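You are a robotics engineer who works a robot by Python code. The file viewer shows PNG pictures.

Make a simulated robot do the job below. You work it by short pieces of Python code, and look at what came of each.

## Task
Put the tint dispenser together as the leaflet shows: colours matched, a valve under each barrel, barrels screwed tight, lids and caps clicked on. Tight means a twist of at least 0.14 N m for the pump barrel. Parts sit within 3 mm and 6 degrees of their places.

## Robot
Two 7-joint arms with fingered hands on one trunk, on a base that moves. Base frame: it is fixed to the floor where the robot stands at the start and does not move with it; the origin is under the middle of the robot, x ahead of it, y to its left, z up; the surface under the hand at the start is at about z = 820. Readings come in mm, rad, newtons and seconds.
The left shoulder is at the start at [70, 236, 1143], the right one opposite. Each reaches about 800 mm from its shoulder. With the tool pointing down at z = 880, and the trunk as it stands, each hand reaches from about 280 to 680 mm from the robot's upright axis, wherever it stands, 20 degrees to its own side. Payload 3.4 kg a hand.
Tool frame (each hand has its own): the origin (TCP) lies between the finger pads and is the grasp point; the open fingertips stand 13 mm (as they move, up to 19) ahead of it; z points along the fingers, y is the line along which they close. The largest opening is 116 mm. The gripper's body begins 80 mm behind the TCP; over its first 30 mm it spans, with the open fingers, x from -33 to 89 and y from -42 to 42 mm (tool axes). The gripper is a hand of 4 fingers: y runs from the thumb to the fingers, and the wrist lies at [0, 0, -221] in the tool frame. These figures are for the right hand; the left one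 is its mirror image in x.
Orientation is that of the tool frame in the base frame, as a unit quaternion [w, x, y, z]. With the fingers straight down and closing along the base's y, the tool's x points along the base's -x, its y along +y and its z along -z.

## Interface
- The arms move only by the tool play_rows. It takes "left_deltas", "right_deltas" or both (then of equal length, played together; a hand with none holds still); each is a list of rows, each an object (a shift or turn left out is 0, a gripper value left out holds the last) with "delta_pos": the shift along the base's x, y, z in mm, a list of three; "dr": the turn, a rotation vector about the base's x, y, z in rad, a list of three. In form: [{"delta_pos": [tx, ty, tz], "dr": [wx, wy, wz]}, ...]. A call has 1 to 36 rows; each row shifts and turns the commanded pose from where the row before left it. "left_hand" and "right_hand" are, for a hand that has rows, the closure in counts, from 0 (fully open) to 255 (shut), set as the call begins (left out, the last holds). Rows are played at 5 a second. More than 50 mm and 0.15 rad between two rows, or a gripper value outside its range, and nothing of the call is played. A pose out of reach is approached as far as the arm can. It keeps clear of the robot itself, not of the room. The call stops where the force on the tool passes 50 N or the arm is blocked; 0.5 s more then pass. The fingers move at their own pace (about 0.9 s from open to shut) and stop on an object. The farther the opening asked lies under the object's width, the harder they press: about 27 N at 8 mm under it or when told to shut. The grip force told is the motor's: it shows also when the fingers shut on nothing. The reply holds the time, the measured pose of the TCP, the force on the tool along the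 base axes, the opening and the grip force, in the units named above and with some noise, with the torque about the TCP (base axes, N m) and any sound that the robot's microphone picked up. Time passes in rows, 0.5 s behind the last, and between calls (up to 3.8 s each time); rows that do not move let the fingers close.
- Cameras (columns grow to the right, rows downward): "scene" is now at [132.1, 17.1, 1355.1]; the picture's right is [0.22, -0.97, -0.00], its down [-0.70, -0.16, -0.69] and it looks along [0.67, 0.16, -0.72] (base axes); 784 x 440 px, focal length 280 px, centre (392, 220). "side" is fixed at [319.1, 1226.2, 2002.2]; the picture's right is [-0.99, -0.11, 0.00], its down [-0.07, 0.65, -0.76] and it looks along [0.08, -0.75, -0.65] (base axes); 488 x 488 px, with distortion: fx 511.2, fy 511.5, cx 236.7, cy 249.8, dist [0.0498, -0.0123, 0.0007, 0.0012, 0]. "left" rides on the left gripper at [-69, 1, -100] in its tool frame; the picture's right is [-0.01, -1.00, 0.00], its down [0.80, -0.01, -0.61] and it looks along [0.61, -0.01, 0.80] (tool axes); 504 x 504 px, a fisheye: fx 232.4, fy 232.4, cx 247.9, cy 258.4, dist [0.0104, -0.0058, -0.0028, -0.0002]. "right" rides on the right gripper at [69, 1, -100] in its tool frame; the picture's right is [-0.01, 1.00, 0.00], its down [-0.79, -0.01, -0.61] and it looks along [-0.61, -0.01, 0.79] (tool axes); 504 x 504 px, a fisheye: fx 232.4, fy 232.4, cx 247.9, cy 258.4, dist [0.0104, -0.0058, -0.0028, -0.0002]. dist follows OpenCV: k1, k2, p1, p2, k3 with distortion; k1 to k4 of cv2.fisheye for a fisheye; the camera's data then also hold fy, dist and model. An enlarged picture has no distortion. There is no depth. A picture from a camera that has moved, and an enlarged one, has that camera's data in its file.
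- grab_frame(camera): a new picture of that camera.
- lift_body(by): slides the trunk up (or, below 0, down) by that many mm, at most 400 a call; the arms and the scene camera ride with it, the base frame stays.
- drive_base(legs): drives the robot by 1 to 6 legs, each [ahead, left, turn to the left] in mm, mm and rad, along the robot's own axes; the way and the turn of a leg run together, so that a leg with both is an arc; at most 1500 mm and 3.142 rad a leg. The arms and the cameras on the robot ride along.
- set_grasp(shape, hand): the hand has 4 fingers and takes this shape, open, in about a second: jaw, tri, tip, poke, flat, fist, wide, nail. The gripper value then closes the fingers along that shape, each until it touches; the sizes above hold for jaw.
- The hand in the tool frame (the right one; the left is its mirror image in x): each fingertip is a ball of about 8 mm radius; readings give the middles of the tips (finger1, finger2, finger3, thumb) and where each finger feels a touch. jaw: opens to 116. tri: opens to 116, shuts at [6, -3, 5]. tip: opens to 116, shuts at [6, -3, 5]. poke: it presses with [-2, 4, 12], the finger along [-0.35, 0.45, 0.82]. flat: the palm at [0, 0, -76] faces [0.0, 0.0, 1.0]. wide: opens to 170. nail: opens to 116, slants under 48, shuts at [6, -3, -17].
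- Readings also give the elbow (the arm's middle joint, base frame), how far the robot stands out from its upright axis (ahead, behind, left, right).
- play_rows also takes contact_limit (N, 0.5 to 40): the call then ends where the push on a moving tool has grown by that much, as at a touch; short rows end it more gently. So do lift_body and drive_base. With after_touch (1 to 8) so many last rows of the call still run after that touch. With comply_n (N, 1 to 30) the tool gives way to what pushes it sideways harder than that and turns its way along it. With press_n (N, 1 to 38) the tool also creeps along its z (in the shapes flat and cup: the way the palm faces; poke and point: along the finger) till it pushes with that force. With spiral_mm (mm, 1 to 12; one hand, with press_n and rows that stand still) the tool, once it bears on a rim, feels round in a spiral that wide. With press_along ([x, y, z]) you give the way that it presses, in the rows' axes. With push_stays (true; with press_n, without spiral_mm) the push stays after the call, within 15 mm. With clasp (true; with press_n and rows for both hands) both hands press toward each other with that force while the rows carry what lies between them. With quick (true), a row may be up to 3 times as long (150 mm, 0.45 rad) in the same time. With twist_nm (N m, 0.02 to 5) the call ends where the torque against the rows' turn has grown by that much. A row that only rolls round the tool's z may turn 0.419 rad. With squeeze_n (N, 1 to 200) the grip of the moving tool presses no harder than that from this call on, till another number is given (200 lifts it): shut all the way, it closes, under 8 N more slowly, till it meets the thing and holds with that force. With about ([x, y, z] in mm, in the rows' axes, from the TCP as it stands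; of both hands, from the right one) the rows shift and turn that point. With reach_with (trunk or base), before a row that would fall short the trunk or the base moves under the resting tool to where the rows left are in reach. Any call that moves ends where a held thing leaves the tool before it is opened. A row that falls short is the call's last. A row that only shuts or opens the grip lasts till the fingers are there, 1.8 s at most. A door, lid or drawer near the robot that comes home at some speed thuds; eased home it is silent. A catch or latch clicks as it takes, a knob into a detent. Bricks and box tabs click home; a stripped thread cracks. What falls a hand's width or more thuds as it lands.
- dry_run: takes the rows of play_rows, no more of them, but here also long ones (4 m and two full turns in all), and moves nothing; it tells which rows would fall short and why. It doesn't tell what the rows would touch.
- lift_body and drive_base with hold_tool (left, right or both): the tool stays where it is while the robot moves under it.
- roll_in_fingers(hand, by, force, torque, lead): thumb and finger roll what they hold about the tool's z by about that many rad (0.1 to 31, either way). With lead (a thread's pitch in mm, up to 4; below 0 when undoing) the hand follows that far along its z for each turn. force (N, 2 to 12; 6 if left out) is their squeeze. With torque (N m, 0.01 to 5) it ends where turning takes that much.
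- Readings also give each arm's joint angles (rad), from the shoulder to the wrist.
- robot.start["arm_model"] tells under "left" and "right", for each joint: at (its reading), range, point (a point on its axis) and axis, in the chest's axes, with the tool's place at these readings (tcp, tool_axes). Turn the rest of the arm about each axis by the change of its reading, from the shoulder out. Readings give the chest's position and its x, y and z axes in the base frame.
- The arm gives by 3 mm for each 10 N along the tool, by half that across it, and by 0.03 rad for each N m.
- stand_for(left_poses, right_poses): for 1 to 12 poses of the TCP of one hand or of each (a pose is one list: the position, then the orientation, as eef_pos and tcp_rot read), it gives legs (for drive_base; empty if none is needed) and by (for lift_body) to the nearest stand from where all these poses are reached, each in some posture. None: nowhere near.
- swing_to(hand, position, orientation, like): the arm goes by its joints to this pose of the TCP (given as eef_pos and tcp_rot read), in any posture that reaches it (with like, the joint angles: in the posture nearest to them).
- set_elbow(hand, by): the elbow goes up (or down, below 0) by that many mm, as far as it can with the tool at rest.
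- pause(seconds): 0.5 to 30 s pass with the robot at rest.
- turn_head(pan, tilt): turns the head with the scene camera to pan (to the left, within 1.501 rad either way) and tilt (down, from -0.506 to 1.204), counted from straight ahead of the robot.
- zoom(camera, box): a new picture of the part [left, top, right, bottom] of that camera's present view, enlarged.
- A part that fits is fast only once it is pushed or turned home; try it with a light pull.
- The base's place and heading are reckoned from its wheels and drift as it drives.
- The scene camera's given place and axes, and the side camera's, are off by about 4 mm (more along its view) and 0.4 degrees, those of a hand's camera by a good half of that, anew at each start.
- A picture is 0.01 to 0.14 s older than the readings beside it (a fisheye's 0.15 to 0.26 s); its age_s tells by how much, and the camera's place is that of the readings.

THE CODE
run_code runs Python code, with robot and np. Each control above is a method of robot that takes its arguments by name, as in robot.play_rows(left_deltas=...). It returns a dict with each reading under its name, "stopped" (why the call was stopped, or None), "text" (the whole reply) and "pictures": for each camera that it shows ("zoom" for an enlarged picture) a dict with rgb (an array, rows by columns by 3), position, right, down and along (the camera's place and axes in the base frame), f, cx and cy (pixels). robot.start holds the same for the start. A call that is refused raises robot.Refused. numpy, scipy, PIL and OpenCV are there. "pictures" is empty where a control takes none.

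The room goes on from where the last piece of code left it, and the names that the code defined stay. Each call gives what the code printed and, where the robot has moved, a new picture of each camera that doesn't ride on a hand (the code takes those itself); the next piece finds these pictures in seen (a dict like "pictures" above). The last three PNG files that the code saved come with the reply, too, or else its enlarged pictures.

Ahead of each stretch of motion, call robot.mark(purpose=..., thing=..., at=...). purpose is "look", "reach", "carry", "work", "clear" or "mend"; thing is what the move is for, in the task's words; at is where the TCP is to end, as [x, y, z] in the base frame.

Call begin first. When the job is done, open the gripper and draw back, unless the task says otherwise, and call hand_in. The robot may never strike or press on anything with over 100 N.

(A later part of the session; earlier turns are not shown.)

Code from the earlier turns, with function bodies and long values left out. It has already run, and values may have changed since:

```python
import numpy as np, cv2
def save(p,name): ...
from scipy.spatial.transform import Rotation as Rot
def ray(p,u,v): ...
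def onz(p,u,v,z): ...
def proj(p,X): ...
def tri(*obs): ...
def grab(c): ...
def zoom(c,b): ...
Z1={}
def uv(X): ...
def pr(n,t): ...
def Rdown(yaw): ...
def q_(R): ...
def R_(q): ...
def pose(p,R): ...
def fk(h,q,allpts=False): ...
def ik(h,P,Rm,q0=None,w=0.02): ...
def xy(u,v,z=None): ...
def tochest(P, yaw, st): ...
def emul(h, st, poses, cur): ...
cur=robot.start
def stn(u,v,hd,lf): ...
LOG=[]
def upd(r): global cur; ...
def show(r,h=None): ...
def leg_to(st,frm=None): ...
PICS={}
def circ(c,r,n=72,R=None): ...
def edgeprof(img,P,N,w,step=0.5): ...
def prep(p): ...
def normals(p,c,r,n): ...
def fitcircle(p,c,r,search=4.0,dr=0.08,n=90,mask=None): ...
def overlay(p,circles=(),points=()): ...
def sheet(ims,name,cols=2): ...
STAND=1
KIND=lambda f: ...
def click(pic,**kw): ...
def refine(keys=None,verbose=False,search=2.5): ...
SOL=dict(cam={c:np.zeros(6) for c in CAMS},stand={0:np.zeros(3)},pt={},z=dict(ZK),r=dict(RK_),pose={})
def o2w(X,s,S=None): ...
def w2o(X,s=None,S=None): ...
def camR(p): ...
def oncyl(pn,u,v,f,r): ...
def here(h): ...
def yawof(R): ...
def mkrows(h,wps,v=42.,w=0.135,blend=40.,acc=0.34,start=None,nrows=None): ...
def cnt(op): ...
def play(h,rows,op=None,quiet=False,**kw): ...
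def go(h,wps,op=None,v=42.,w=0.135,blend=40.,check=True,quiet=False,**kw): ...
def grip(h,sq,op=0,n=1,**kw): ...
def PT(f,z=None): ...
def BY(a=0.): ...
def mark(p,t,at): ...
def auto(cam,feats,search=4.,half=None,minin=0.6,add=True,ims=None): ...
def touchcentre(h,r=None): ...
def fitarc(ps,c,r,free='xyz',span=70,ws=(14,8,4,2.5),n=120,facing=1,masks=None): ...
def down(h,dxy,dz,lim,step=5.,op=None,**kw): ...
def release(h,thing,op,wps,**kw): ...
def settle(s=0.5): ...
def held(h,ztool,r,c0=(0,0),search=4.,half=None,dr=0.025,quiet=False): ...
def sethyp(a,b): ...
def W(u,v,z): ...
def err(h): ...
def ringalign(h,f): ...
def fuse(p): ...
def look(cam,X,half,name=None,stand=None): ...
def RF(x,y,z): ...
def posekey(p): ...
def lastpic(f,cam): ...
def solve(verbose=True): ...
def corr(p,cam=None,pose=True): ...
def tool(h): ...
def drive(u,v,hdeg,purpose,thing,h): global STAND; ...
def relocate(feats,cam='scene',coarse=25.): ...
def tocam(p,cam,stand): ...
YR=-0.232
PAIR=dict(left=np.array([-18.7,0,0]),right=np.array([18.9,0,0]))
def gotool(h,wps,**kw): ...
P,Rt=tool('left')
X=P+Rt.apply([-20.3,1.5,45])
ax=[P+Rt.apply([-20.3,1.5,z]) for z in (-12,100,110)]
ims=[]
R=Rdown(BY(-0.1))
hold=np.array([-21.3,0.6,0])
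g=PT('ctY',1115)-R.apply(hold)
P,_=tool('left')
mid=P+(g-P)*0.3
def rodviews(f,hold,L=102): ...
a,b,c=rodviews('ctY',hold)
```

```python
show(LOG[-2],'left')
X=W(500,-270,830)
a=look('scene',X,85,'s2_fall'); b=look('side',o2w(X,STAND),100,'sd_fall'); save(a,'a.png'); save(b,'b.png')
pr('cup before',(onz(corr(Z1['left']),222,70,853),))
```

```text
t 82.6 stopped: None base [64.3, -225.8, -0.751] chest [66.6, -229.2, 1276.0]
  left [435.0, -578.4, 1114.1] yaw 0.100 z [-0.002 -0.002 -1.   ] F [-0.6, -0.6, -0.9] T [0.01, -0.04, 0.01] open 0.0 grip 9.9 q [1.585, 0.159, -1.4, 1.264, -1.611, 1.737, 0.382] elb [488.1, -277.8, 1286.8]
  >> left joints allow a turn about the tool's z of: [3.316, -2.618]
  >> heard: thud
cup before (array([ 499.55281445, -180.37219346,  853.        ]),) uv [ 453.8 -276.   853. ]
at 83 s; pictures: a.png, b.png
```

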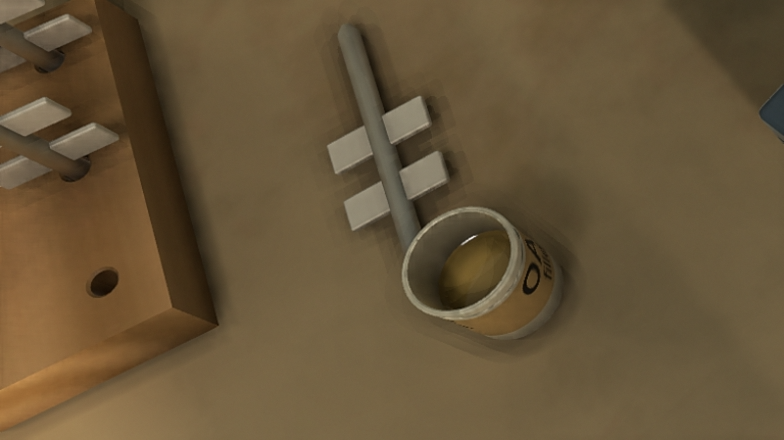

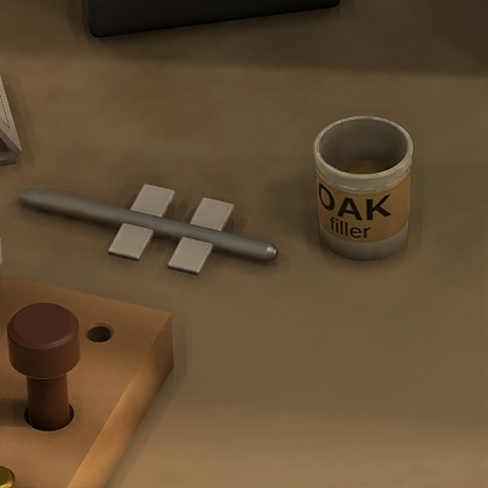

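```python
print(cur['left_shape'])
a=corr(PICS['s2_fall']); b=corr(PICS['sd_fall'])
aw=tocam(PICS['s2_fall'],'scene',2)
T=tri((aw,347,25),(b,22,196)); print('top end',T)
print('bottom end',onz(b,277,253,T[0][2]))
for n,pa,pb in (('pad up -',(427,107),(160,186)),('pad up +',(332,159),(124,256)),('pad lo -',(445,165),(220,200)),('pad lo +',(349,214),(183,270))): print(n,tri((aw,*pa),(b,*pb)))
print('cup rim',tri((aw,463,264),(b,363,146)))
```

```text
tri
top end (array([ 630.8, -183.3,  824.1]), [0.6, 0.6])
bottom end [ 521.6257281  -157.94828719  824.1       ]
pad up - (array([ 574.4, -190.4,  828.3]), [0.4, 0.4])
pad up + (array([ 583.6, -151.5,  822.8]), [0.6, 0.6])
pad lo - (array([ 548.4, -183.8,  828.4]), [0.1, 0.1])
pad lo + (array([ 558.8, -145.6,  822.6]), [0.7, 0.7])
cup rim (array([ 488. , -177.5,  866.3]), [0.7, 0.7])
at 83 s; pictures: none, as the robot has not moved
```

```python
def Rax(z,x):
    z=np.array(z,float); z/=np.linalg.norm(z); x=np.array(x,float); x-=z*(x@z); x/=np.linalg.norm(x); return Rot.from_matrix(np.stack([x,np.cross(z,x),z],1))
def ikw(h,P,R,q0=None,**kw):
    bx,by,hd=cur['robot x, y, heading']; Rz=Rot.from_euler('z',-hd); c=np.array([bx,by,cur['chest position'][2]])+Rz.inv().apply([2,0,0])
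    q,e=ik(h,Rz.apply(np.array(P)-c),(Rz*R).as_matrix(),q0 if q0 is not None else cur[h+'_joint angles'],**kw)
    pts=fk(h,q,True)[2]; return q,e,Rz.inv().apply(pts[3])+c
top=w2o(np.array([630.8,-183.3,824.5])); bot=w2o(np.array([521.6,-158.,824.5])); ax_=(top-bot)/np.linalg.norm(top-bot); print(top,bot,np.arctan2(ax_[1],ax_[0]))
Rp=Rax([0,0,-1],ax_); A=top-33*ax_; Pp=A+18.7*ax_; Pp[2]=826
q,e_,el=ikw('left',Pp,Rp,[1.15,1.9,-1.7,2.1,-1.8,1.0,2.3]); print('pick',q.round(2),round(e_,2),el.round())
for f in('ctO','ctB','ctY'):
  for psi in(-0.3,-0.7,-1.1,-1.4,-1.8,-2.2):
    Ri=Rax([np.cos(psi),np.sin(psi),0],[0,0,1]); 
    out=[]
    for z in(1115,1031):
        q2,e2,el2=ikw('left',PT(f,z),Ri,q); out.append((q2.round(2).tolist(),round(e2,1),el2.round().tolist()))
    print(f,psi,out)
```

```text
[ 633.79251408 -188.20977541  824.5       ] [ 524.65299896 -162.65011502  824.5       ] -0.23004662238914667
pick [ 1.07  1.33 -1.73  1.72 -1.82  0.96  2.57] 0.0 [ 511.   36. 1228.]
ctO -0.3 [([1.35, 0.79, -1.39, 2.48, -2.83, 1.98, 2.97], np.float64(20.9), [548.0, -116.0, 1235.0]), ([1.21, 0.8, -1.4, 2.48, -2.83, 1.98, 2.97], np.float64(24.0), [543.0, -108.0, 1207.0])]
ctO -0.7 [([1.38, 0.62, -1.43, 2.48, -2.83, 1.98, 2.97], np.float64(19.1), [542.0, -162.0, 1235.0]), ([-1.09, -0.1, -0.39, 2.36, -2.7, -0.34, 0.76], np.float64(0.0), [84.0, 26.0, 1126.0])]
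ctO -1.1 [([0.29, 1.25, -1.5, 2.48, -1.47, -1.14, 0.4], np.float64(5.5), [473.0, 60.0, 1169.0]), ([0.44, 1.24, -1.75, 2.44, -1.43, -1.2, 0.41], np.float64(0.0), [480.0, 52.0, 1170.0])]
ctO -1.4 [([0.58, 1.57, -1.61, 2.48, -1.74, -0.79, 0.95], np.float64(4.0), [474.0, 90.0, 1251.0]), ([0.66, 1.44, -1.86, 2.39, -1.7, -0.88, 0.8], np.float64(0.0), [483.0, 73.0, 1220.0])]
ctO -1.8 [([1.07, 1.74, -1.83, 2.46, -2.52, -0.55, 1.89], np.float64(0.0), [449.0, 114.0, 1279.0]), ([0.87, 1.5, -1.85, 2.21, -2.4, -0.69, 1.62], np.float64(0.0), [483.0, 78.0, 1240.0])]
ctO -2.2 [([1.09, 1.56, -1.67, 2.17, 0.09, 0.86, -0.63], np.float64(0.0), [482.0, 82.0, 1259.0]), ([0.31, 1.36, -1.04, 1.96, -0.03, 0.91, -0.73], np.float64(0.0), [484.0, 65.0, 1203.0])]
ctB -0.3 [([1.44, 0.59, -1.46, 2.33, -2.83, 1.98, 2.97], np.float64(18.3), [541.0, -170.0, 1247.0]), ([1.34, 0.49, -1.53, 2.18, -2.83, 1.98, 2.97], np.float64(22.0), [529.0, -193.0, 1220.0])]
ctB -0.7 [([1.41, 0.65, -1.44, 2.48, -2.83, 1.85, 2.97], np.float64(15.0), [545.0, -153.0, 1243.0]), ([1.33, 0.75, -1.51, 2.45, -2.83, 1.68, 2.97], np.float64(19.5), [546.0, -125.0, 1225.0])]
ctB -1.1 [([-0.62, -0.11, -0.35, 2.48, -2.83, 0.39, 1.0], np.float64(0.3), [151.0, -37.0, 1040.0]), ([-0.61, 0.08, -0.34, 2.25, -2.83, 0.09, 1.14], np.float64(0.0), [188.0, -0.0, 1036.0])]
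ctB -1.4 [([-0.35, 0.63, -0.31, 2.46, -2.83, 0.29, 1.72], np.float64(0.0), [345.0, 47.0, 1054.0]), ([0.5, 1.11, -1.41, 2.22, -1.34, -0.65, 0.55], np.float64(0.0), [490.0, 18.0, 1149.0])]
ctB -1.8 [([0.93, 1.32, -1.49, 2.25, -2.21, -0.32, 1.72], np.float64(0.0), [510.0, 35.0, 1221.0]), ([0.78, 1.18, -1.55, 2.03, -2.3, -0.47, 1.66], np.float64(0.0), [510.0, 13.0, 1183.0])]
ctB -2.2 [([0.45, 1.05, -0.77, 1.92, -0.46, 0.78, -0.09], np.float64(0.0), [495.0, 8.0, 1148.0]), ([0.2, 0.79, -0.56, 1.72, -0.72, 0.96, -0.12], np.float64(0.0), [449.0, -9.0, 1082.0])]
ctY -0.3 [([1.53, 0.05, -1.61, 1.63, -2.83, 1.98, 2.97], np.float64(16.1), [468.0, -297.0, 1264.0]), ([1.42, -0.05, -1.69, 1.43, -2.83, 1.91, 2.97], np.float64(19.7), [444.0, -314.0, 1232.0])]
ctY -0.7 [([1.49, 0.42, -1.55, 2.07, -2.83, 1.65, 2.97], np.float64(14.4), [526.0, -215.0, 1257.0]), ([1.41, 0.4, -1.62, 1.94, -2.83, 1.54, 2.97], np.float64(18.2), [521.0, -220.0, 1233.0])]
ctY -1.1 [([-0.29, -0.37, -0.33, 2.13, -2.83, 0.44, 0.85], np.float64(1.0), [171.0, -149.0, 1027.0]), ([-0.28, -0.21, -0.35, 1.92, -2.83, 0.18, 0.98], np.float64(0.0), [198.0, -117.0, 1013.0])]
ctY -1.4 [([0.08, 0.36, -0.52, 2.12, -2.83, 0.41, 1.64], np.float64(0.0), [367.0, -72.0, 1018.0]), ([0.02, 0.38, -0.58, 1.91, -2.83, 0.14, 1.59], np.float64(0.0), [358.0, -58.0, 1017.0])]
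ctY -1.8 [([1.02, 0.93, -1.44, 1.91, -2.28, -0.19, 1.86], np.float64(0.0), [532.0, -62.0, 1181.0]), ([0.89, 0.83, -1.49, 1.7, -2.37, -0.36, 1.83], np.float64(0.0), [519.0, -78.0, 1148.0])]
ctY -2.2 [([0.69, 0.64, -0.82, 1.53, -0.73, 0.86, 0.1], np.float64(0.0), [496.0, -104.0, 1110.0]), ([0.57, 0.51, -0.76, 1.31, -0.78, 0.98, -0.1], np.float64(0.0), [466.0, -119.0, 1078.0])]
at 83 s; pictures: none, as the robot has not moved
```

```python
R=Rdown(YR+np.pi/2); g=PT('st2',894.5); P,_=tool('left')
mark('reach','stirrer',g)
gotool('left',[(np.r_[(P[:2]*0.25+g[:2]*0.75),1075],Rdown(1.1),70),(g+[0,0,85],R,25),(g+[0,0,50],R,0),(g,R)],op=22,v=40,quiet=True); settle(); show(cur,'left'); print(cur['left_fingertips'])
P,Rt=tool('left'); print('rod in tool',Rt.inv().apply(PT('st2')-P).round(1))
b=look('left',PT('st2',905),42); overlay(corr(b),[],[PT('st2'),PT('h2')]+[P+Rt.apply(x) for x in cur['left_fingertips']]).save('a.png')
save(look('scene',PT('st2',895),55),'b.png')
```

```text
t 88.1 stopped: None base [64.3, -225.8, -0.751] chest [67.5, -226.4, 1274.5]
  left [631.0, -88.7, 895.8] yaw 1.335 z [ 0.001  0.006 -1.   ] F [0.1, -0.3, -0.4] T [-0.02, 0.01, -0.05] open 21.4 grip 0.1 q [1.164, 1.705, -1.712, 1.887, -1.702, 1.04, 0.728] elb [459.2, 104.7, 1274.2]
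  >> left_mean force: [0.4, -0.02, 0.25]
  >> right_mean force: [0.14, 0.05, -0.08]
[[-18.2, 19.0, 4.4], [18.4, 19.5, 5.8], [19.2, -18.8, 5.2], [-19.0, -19.4, 5.0]]
rod in tool [  0.8  -0.2 -45.9]
at 88 s; pictures: scene, side, a.png, b.png
```

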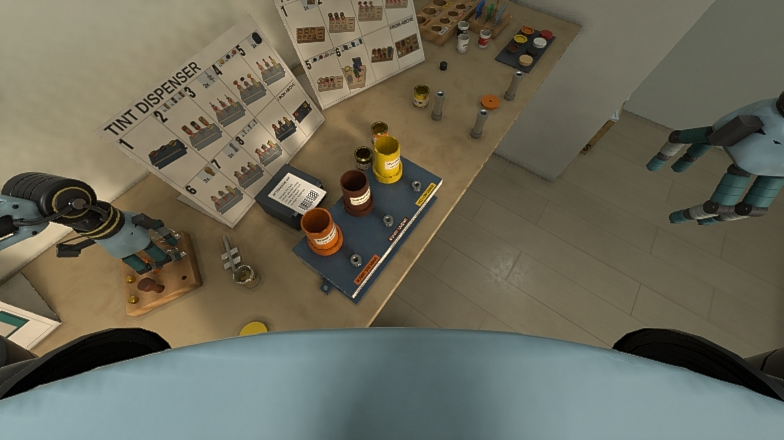

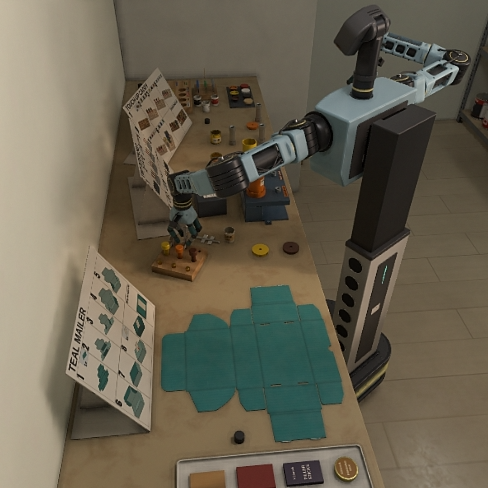

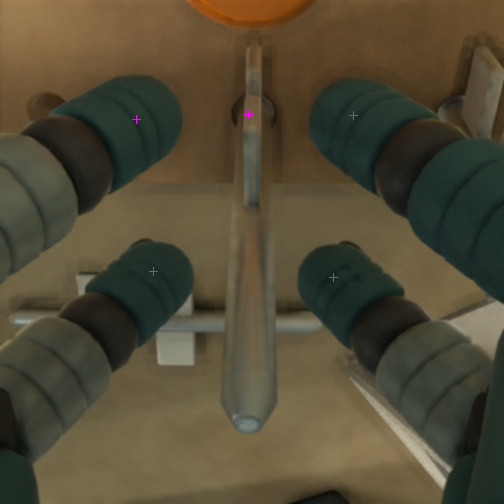

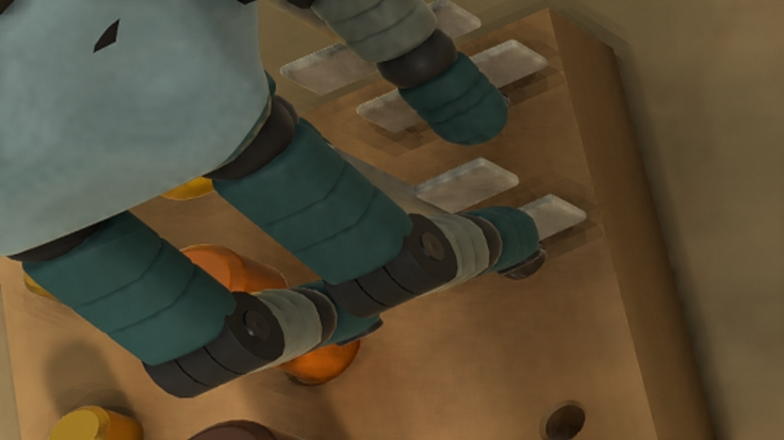

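```python
grip('left',10,quiet=True); print(cur['left_opening'],cur['left_finger_force'],cur.get('left_touch'),cur['left_fingertips'])
P,R=here('left'); ok=sum(t is not None for t in (cur.get('left_touch') or []))
if ok>=2:
    mark('carry','stirrer',PT('ctY',1015))
    go('left',[(P+[0,0,45],R)],v=20,quiet=True); settle(); show(cur,'left'); print(cur['left_fingertips'])
P,Rt=tool('left'); ax=[P+Rt.apply([0.5,0,z]) for z in (-45,67)]
a=look('left',P+[0,0,5],42); b=look('scene',P+[0,0,-25],60); c=look('side',o2w(P+[0,0,-15],STAND),80)
sheet([overlay(corr(a),[],ax),overlay(corr(c),[],[o2w(x,STAND) for x in ax])],'a.png'); overlay(corr(b),[],ax).save('b.png')
```

```text
0.0 10.5 [[-19.4, 1.3, 4.8], [18.0, 0.8, 5.8], [19.0, -2.0, 3.9], [-18.3, -0.9, 5.2]] [[-19.3, 7.0, 3.4], [19.4, 5.9, 4.7], [19.3, -7.6, 3.9], [-18.4, -7.9, 4.2]]
t 91.5 stopped: None base [64.3, -225.8, -0.751] chest [67.5, -226.4, 1274.5]
  left [632.4, -89.4, 940.8] yaw 1.335 z [ 0.001  0.006 -1.   ] F [0.5, 0.1, 0.1] T [-0.01, 0.01, 0.01] open 0.0 grip 9.7 q [1.203, 1.78, -1.616, 1.953, -1.658, 1.169, 0.705] elb [445.3, 116.6, 1285.4]
  >> left_mean force: [-0.08, -0.21, -0.27]
  >> left_touch: [[-19.5, 2.6, 3.9], [18.5, 0.9, 5.0], [19.6, -2.0, 4.4], [-18.3, -1.0, 4.6]]
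  >> right_mean force: [0.25, -0.23, 0.08]
[[-19.3, 7.0, 3.4], [19.4, 5.9, 4.7], [19.3, -7.6, 3.9], [-18.4, -7.9, 4.2]]
at 92 s; pictures: scene, side, a.png, b.png
```

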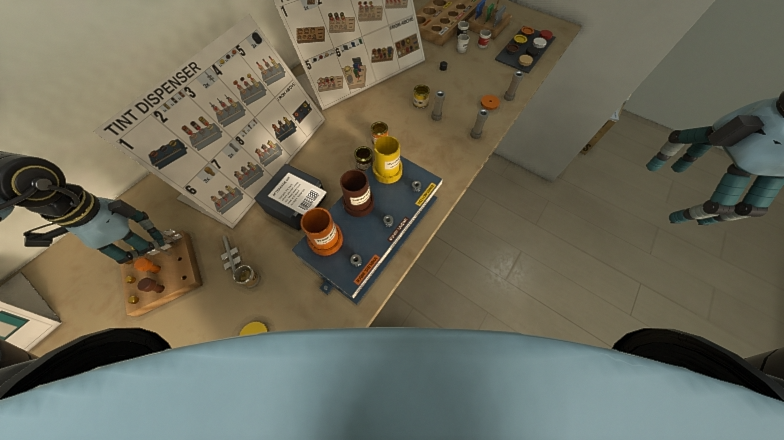

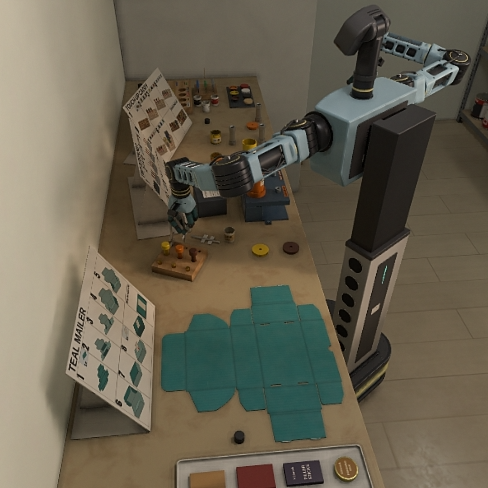

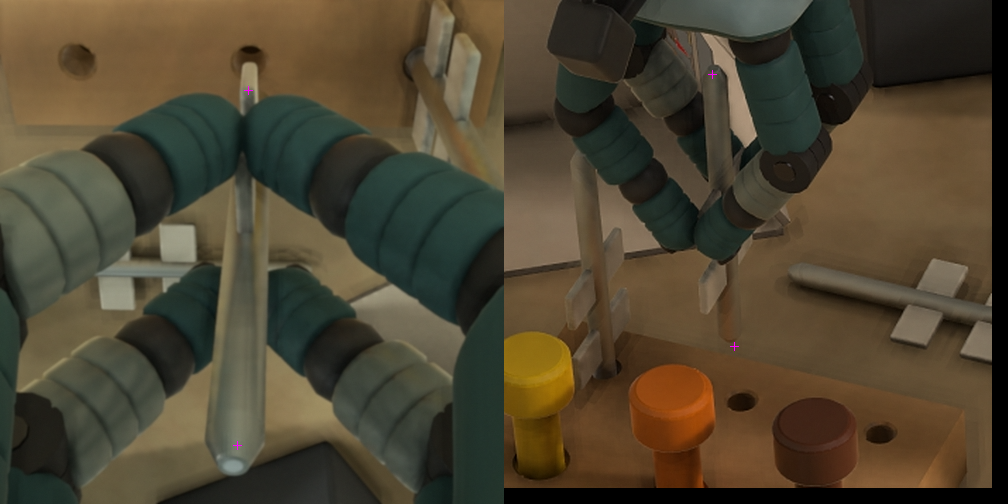

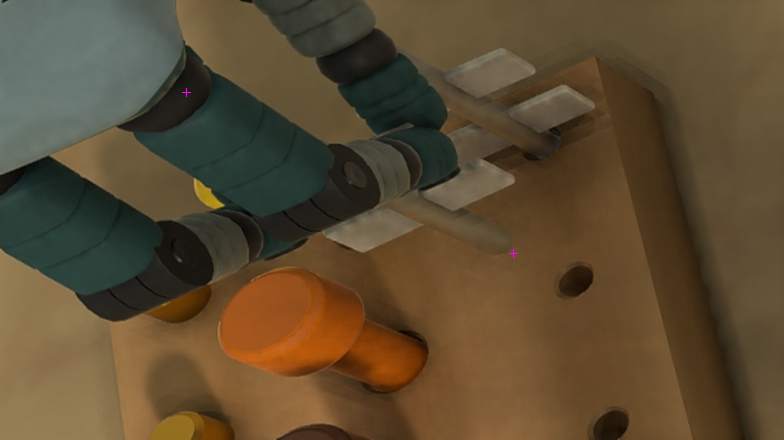

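```python
def carry_stirrer(f,zc=1098):
    R=Rdown(BY(np.pi/2)); g=PT(f,1080); P,R0_=tool('left')
    mark('carry','stirrer',g-[0,0,66])
    mid=P+(g-P)*0.35; mid[2]=zc
    gotool('left',[(P+[0,0,75],R0_,50),(mid,Rdown(1.5),60),(np.r_[g[:2],zc],R,14),(g,R)],v=36,quiet=True); settle(); show(cur,'left')
def rodviews(f,L=67,top=-46):
    P,Rt=tool('left'); X=P+Rt.apply([0,0,L])
    a=corr(look('left',P+[0,0,-25],45)); b=corr(look('scene',X+[0,0,15],50)); c=corr(look('side',o2w(X+[0,0,15],STAND),60))
    ct=PT(f); ax=[ct+[0,0,z-ct[2]] for z in (P[2]-top,P[2]-L)]
    sheet([overlay(a,[(ct,24.85),(PT(f,923),4.5)],ax),overlay(c,[(o2w(ct,STAND),24.85)],[o2w(x,STAND) for x in ax])],'a.png'); overlay(b,[(ct,24.85)],ax).save('b.png')
    print('tool - canister',(P-ct).round(1)); return a,b,c
carry_stirrer('ctY'); a,b,c=rodviews('ctY')
```

```text
t 96.5 stopped: None base [64.3, -225.8, -0.751] chest [65.5, -229.1, 1273.2]
  left [453.6, -576.5, 1080.2] yaw 1.765 z [-0.003 -0.    -1.   ] F [-0.5, -0.5, -0.4] T [0.01, 0.0, 0.0] open 0.0 grip 10.1 q [1.538, 0.182, -1.426, 1.232, -1.648, 1.689, 1.988] elb [491.8, -272.3, 1271.4]
  >> left_mean force: [0.16, 0.1, -0.07]
  >> left_touch: [[-18.5, 2.3, 4.0], [18.8, 1.2, 5.3], [19.1, -1.6, 3.3], [-18.0, -1.4, 3.9]]
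  >> right_mean force: [-0.28, -0.26, 0.03]
tool - canister [-1.5 -2.1 78.7]
at 97 s; pictures: scene, side, a.png, b.png
```

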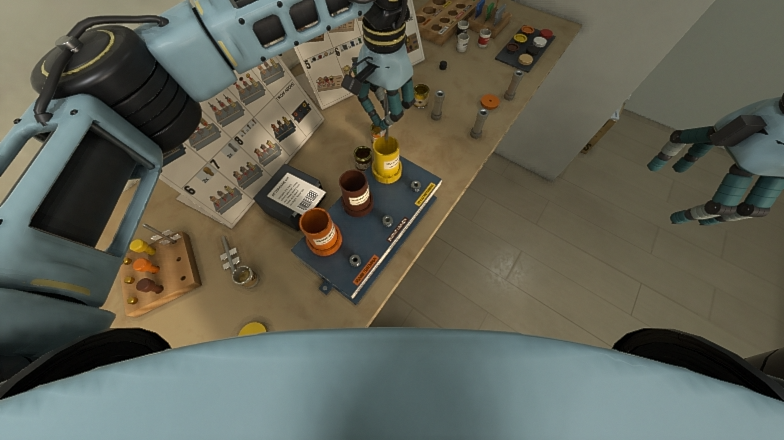

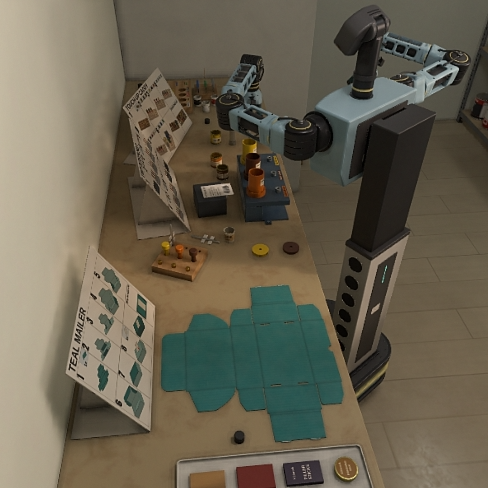

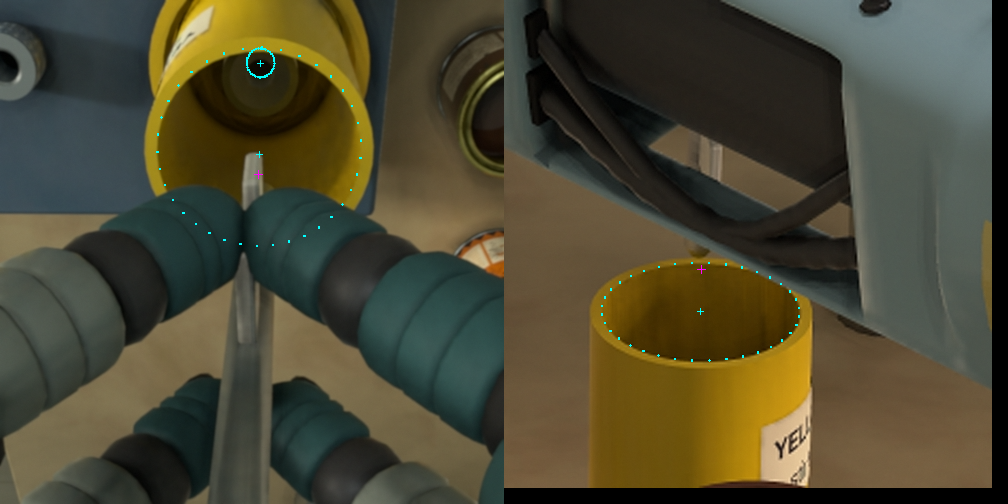

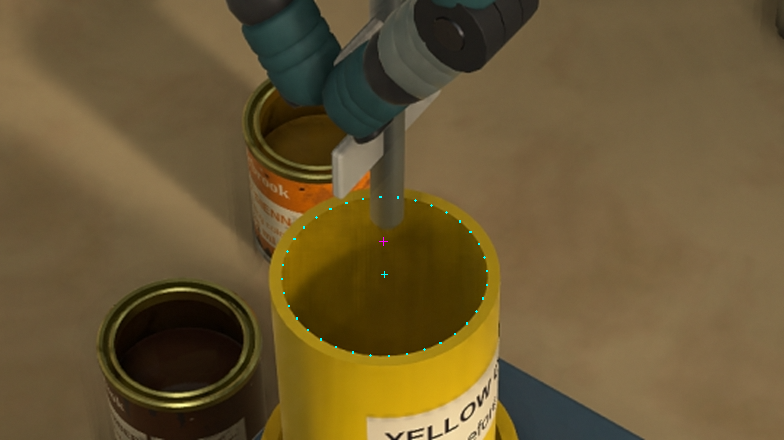

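```python
def s2o(p):
    q=dict(p); Rz=Rot.from_euler('z',-SOL['stand'][STAND][2]); q['position']=w2o(p['position'])
    for k in('right','down','along'): q[k]=Rz.apply(p[k])
    return q
T=tri((b,387,225),(s2o(c),196,256)); P,Rt=tool('left'); print(T,T[0]-PT('ctY'),'in tool',Rt.inv().apply(T[0]-P).round(1))
print('on paddle plane',tri((b,387,225),(a,252,178)))
```

```text
(array([ 456.7, -576.4, 1015.8]), [0.3, 0.3]) [ 0.75900287 -1.96954289 14.65233292] in tool [ 0.4 -2.3 64.1]
on paddle plane (array([ 453.9, -573.1, 1020.4]), [0.6, 0.6])
at 97 s; pictures: none, as the robot has not moved
```

```python
P,_=tool('left'); mark('carry','stirrer',PT('ctY',1014))
down('left',[-0.3,2.0],1014-P[2],3); settle()
P,Rt=tool('left'); print('tool - canister',(P-PT('ctY')).round(1),cur['left_touch'])
a=corr(look('left',P+[0,0,-5],45)); b=corr(look('scene',P+[0,0,0],55)); overlay(a,[(PT('ctY'),24.85)]).save('a.png'); overlay(b,[(PT('ctY'),24.85)]).save('b.png')
```

```text
t 99.9 stopped: None base [64.3, -225.8, -0.751] chest [65.4, -229.1, 1273.2]
  left [454.7, -573.9, 1013.4] yaw 1.765 z [-0.003 -0.    -1.   ] F [-0.4, -0.3, 0.0] T [0.02, 0.03, -0.01] open 0.5 grip 9.9 q [1.435, 0.194, -1.491, 1.243, -1.714, 1.578, 1.986] elb [493.8, -268.1, 1239.9]
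  >> left_touch: [[-19.4, 0.8, 3.6], [18.2, -0.3, 4.0], [19.2, -3.9, 3.2], [-17.5, -1.9, 4.1]]
  >> left joints allow a turn about the tool's z of: [4.887, -1.047]
tool - canister [-0.6  0.1 12.6] [[-18.5, 1.7, 3.9], [17.9, 0.2, 3.7], [18.8, -3.1, 4.3], [-17.6, -2.6, 4.0]]
at 100 s; pictures: scene, side, a.png, b.png
```

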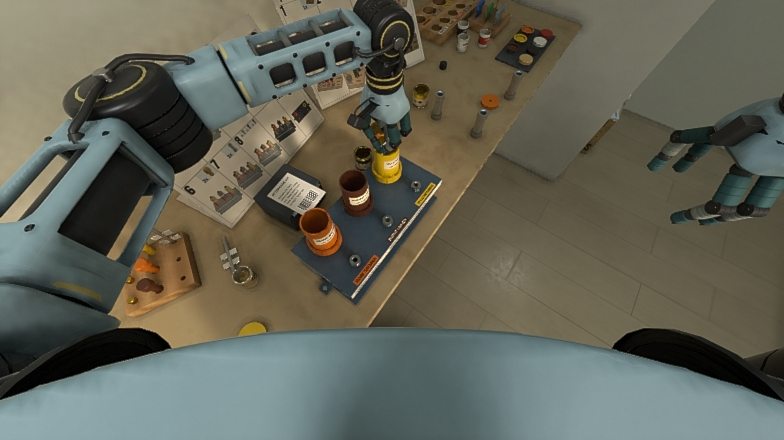

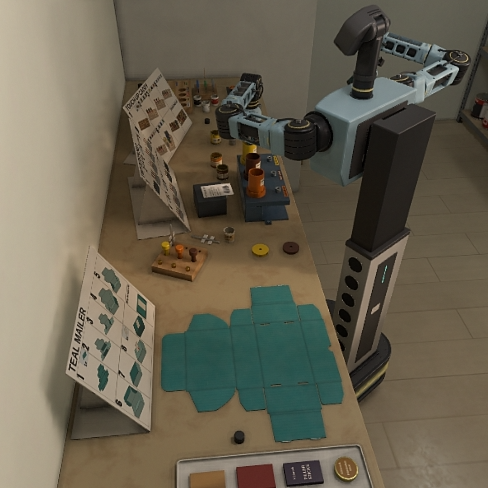

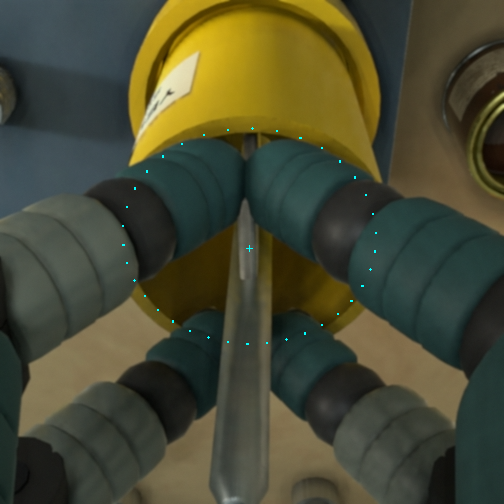

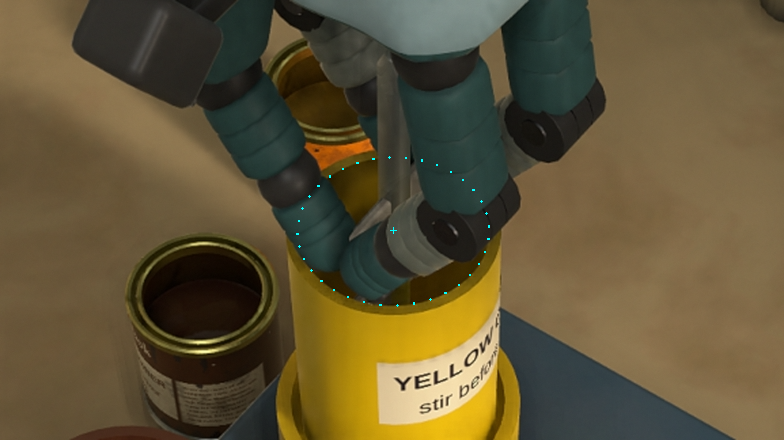

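```python
P,R=here('left'); mark('clear','stirrer',P+[0,0,50])
play('left',[dict(delta_pos=[0,0,1.5],dr=[0,0,0])]+mkrows('left',[(P+[0,0,50],R)],v=25),op=11,quiet=True); show(cur,'left'); settle()
def standing(f):
    X=PT(f,1026); a=corr(look('left',PT(f,1000),36)); b=corr(look('scene',X,45)); c=corr(look('side',o2w(X,STAND),60)); ct=PT(f); ax=[PT(f,z) for z in(1020,1030)]
    sheet([overlay(a,[(ct,24.85)],ax),overlay(c,[(o2w(ct,STAND),24.85)],[o2w(x,STAND) for x in ax])],'a.png'); overlay(b,[(ct,24.85)],ax).save('b.png'); return a,b,c
a,b,c=standing('ctY')
```

```text
t 102.5 stopped: None base [64.3, -225.8, -0.751] chest [65.4, -229.1, 1273.2]
  left [454.3, -573.9, 1066.7] yaw 1.765 z [-0.003 -0.    -1.   ] F [0.5, 0.2, 0.0] T [0.0, -0.01, -0.01] open 11.3 grip 0.0 q [1.515, 0.194, -1.438, 1.251, -1.66, 1.667, 1.993] elb [494.1, -270.2, 1262.7]
  >> left joints allow a turn about the tool's z of: [4.887, -1.047]
at 103 s; pictures: scene, side, a.png, b.png
```

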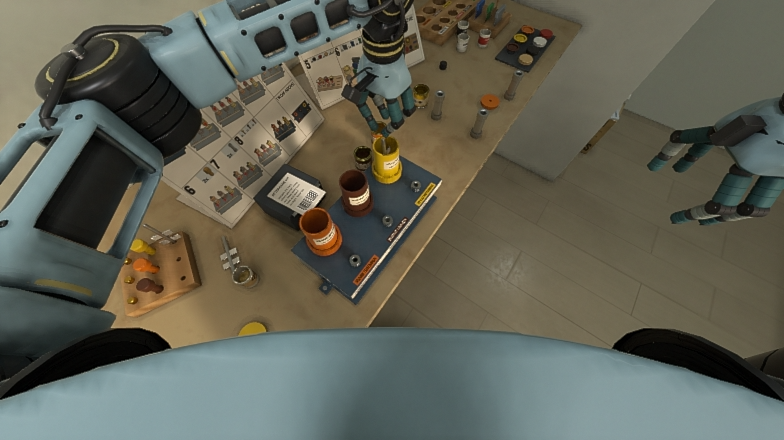

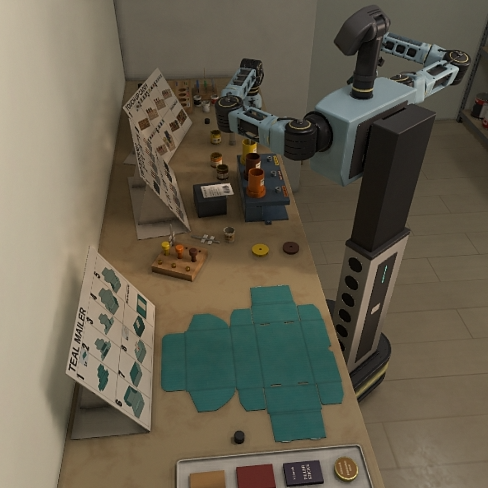

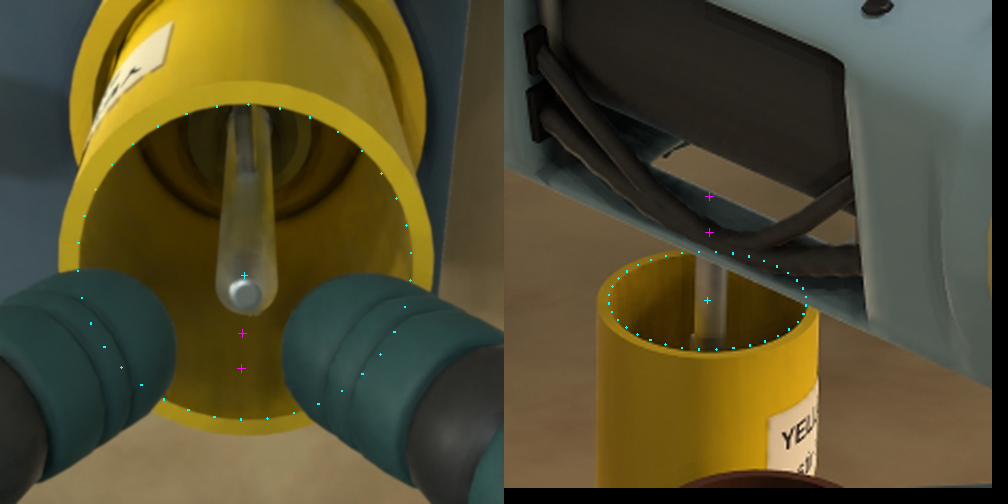

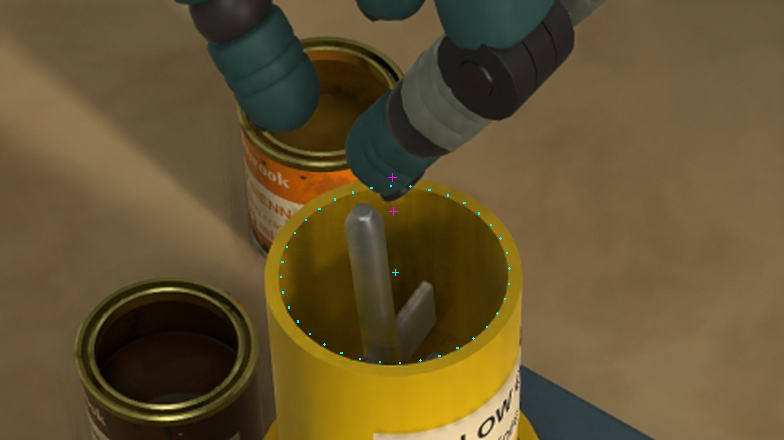

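```python
T=tri((b,362,209),(a,246,293)); print(T,(T[0]-PT('ctY')).round(1))
d=corr(look('left',PT('ctY',950),16)); overlay(d,[(PT('ctY',924),10),(PT('ctY',924),12.5)]).save('a.png')
# boss geometry from the two earlier views of empty canisters
q=corr(PICS['sockB']); X=w2o(SOL['pt']['ctB'],1)
for z in(920,924,928,932):
    pts=[onz(q,u,v,z) for u,v in((152,305),(323,305),(171,307),(305,307),(213,307),(271,307))]
    print(z,'boss r',np.linalg.norm(pts[0]-pts[1])/2,'funnel r',np.linalg.norm(pts[2]-pts[3])/2,'hole r',np.linalg.norm(pts[4]-pts[5])/2,((pts[0]+pts[1])/2-X).round(1))
```

```text
(array([ 454.5, -564.4, 1029.2]), [0.0, 0.0]) [-1.4 10.  28.1]
920 boss r 12.741793337444323 funnel r 9.991952025112182 hole r 4.324992080220874 [  0.1   0.6 -81.1]
924 boss r 12.54016875863269 funnel r 9.833840598783468 hole r 4.256553934706817 [  0.1   0.5 -77.1]
928 boss r 12.33854417982106 funnel r 9.675729172454723 hole r 4.188115789192731 [  0.2   0.3 -73.1]
932 boss r 12.13691960100943 funnel r 9.517617746126009 hole r 4.119677643678707 [  0.3   0.1 -69.1]
at 103 s; pictures: a.png
```

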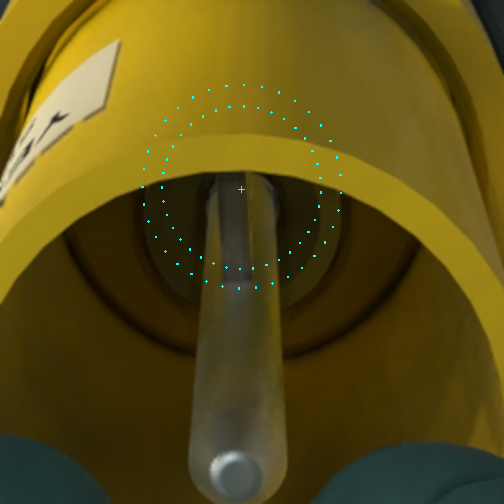

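```python
def straighten(f,T):
    C=PT(f); P,R=tool('left'); R=Rdown(yawof(R)); zt=1017.5
    off=(np.array(T)-C)*(zt-917)/(T[2]-917); off[2]=0
    g=PT(f,zt+4.5)+off-R.apply(PAIR['left'])
    mark('reach','stirrer',g)
    gotool('left',[(g+[0,0,25],R,12),(g,R)],op=16,v=20,quiet=True); settle()
    grip('left',4,quiet=True); print(cur['left_opening'],cur['left_finger_force'],cur.get('left_touch'))
    return off
off=straighten('ctY',T[0])
P,Rt=tool('left'); a=corr(look('left',PT('ctY',1015),36)); overlay(a,[(PT('ctY'),24.85)],[PT('ctY',1029)]).save('a.png')
```

```text
3.2 4.6 [[-17.7, 4.7, 4.1], None, None, [-19.4, -4.7, 3.9]]
at 106 s; pictures: scene, side, a.png
```

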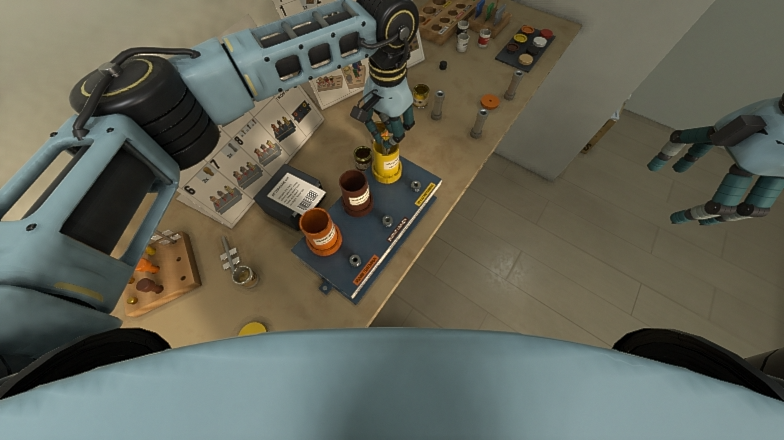

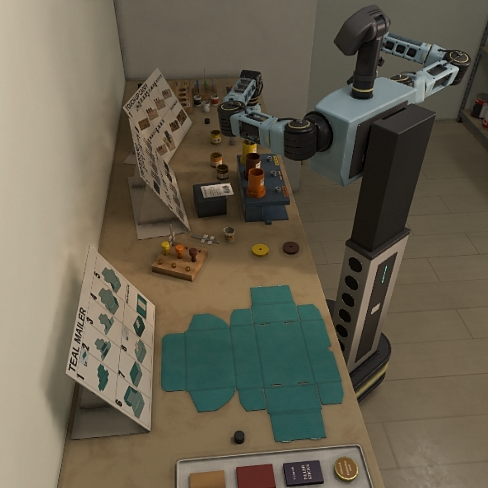

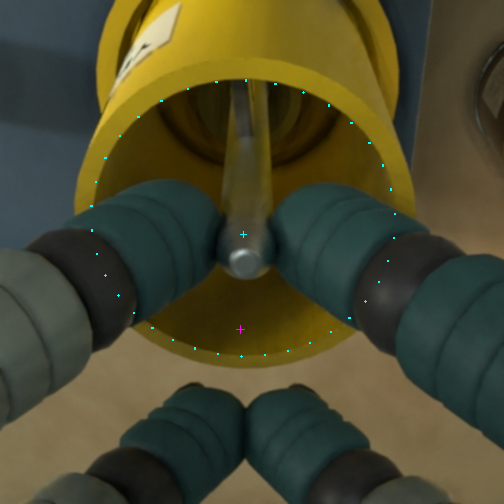

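```python
def upright(f,off):
    P,R=here('left'); mark('work','stirrer',P-off-[0,0,3])
    rows=[dict(delta_pos=(-off/3).tolist(),dr=[0,0,0])]*3+[dict(delta_pos=[0,0,-1.5],dr=[0,0,0])]*3
    play('left',rows,contact_limit=2.0,quiet=True); settle(); show(cur,'left')
    P,Rt=tool('left'); print('pair - centre',(P+Rt.apply(PAIR['left'])-PT(f)).round(1))
upright('ctY',off)
a,b,c=standing('ctY')
```

```text
t 108.3 stopped: None base [64.3, -225.8, -0.751] chest [65.3, -229.1, 1273.2]
  left [460.5, -591.9, 1022.9] yaw 1.765 z [ 0.005 -0.004 -1.   ] F [-0.1, -0.2, 1.3] T [0.03, -0.01, 0.02] open 3.4 grip 4.1 q [1.456, 0.119, -1.485, 1.114, -1.71, 1.58, 1.934] elb [479.4, -284.4, 1241.5]
  >> left_mean force: [-0.3, -0.04, 0.73]
  >> left_touch: [[-17.9, 3.5, 5.7], -, -, [-19.5, -4.2, 4.3]]
  >> right_mean force: [-0.14, -0.4, -0.1]
pair - centre [ 1.   0.5 21.1]
at 108 s; pictures: scene, side, a.png, b.png
```

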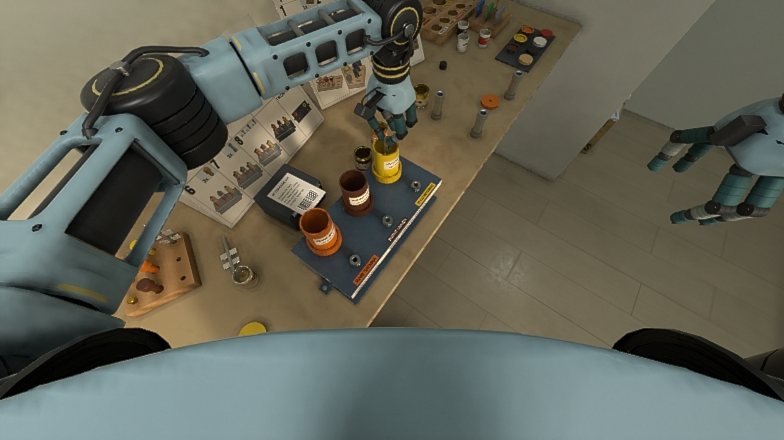

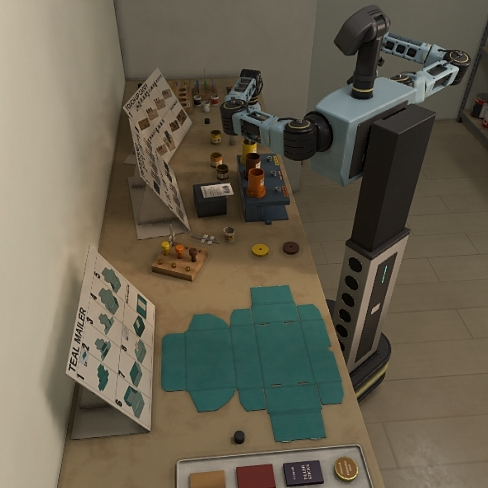

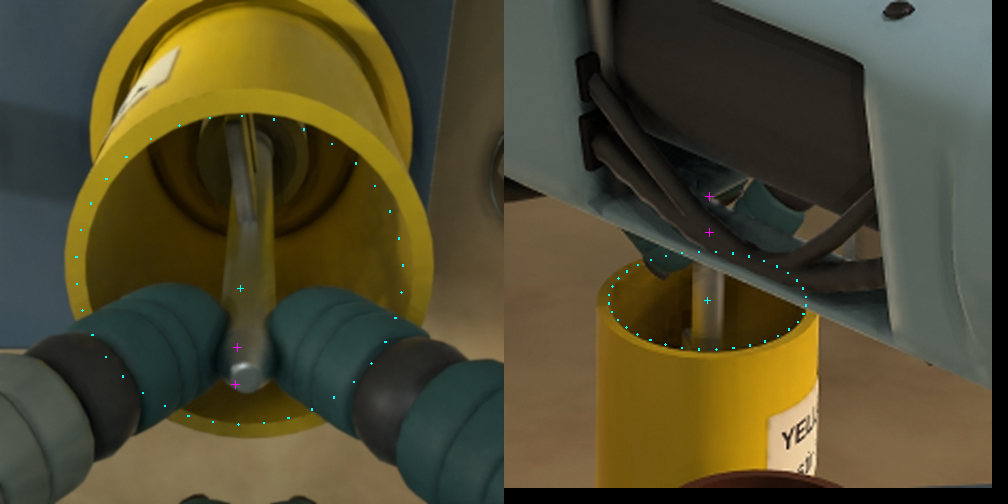

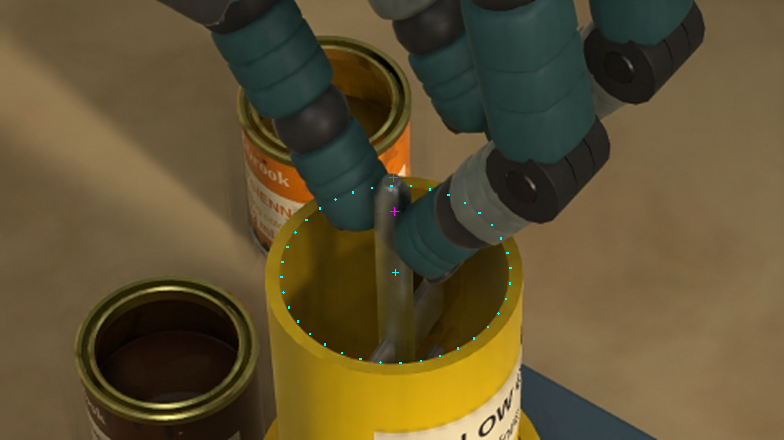

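```python
P,R=here('left')
release('left','stirrer',22,[(P+[0,0,45],R)],v=30); settle()
a,b,c=standing('ctY')
R=Rdown(YR+np.pi/2); g=PT('st3',894.5); P,_=tool('left')
mark('reach','stirrer',g)
gotool('left',[(np.r_[(P[:2]*0.3+g[:2]*0.7)+[-45,10],1075],Rdown(1.45),70),(g+[0,0,85],R,25),(g+[0,0,50],R,0),(g,R)],op=22,v=40,quiet=True); settle(); show(cur,'left')
P,Rt=tool('left'); print('rod in tool',Rt.inv().apply(PT('st3')-P).round(1))
d=look('left',PT('st3',905),42); overlay(corr(d),[],[PT('st3'),PT('h3')]+[P+Rt.apply(x) for x in cur['left_fingertips']]).save('c.png')
```

```text
t 116.6 stopped: None base [64.3, -225.8, -0.751] chest [67.2, -226.4, 1273.7]
  left [679.2, -102.5, 896.7] yaw 1.343 z [ 0.002  0.004 -1.   ] F [0.7, -1.1, 0.2] T [-0.02, -0.01, 0.01] open 22.2 grip 0.0 q [1.052, 1.574, -1.539, 1.676, -1.632, 1.087, 0.639] elb [482.6, 80.2, 1259.3]
  >> left_mean force: [0.05, -0.04, -0.24]
  >> right_mean force: [0.1, 0.09, 0.19]
rod in tool [ -1.2  -0.5 -44.2]
at 117 s; pictures: scene, side, a.png, b.png, c.png
```

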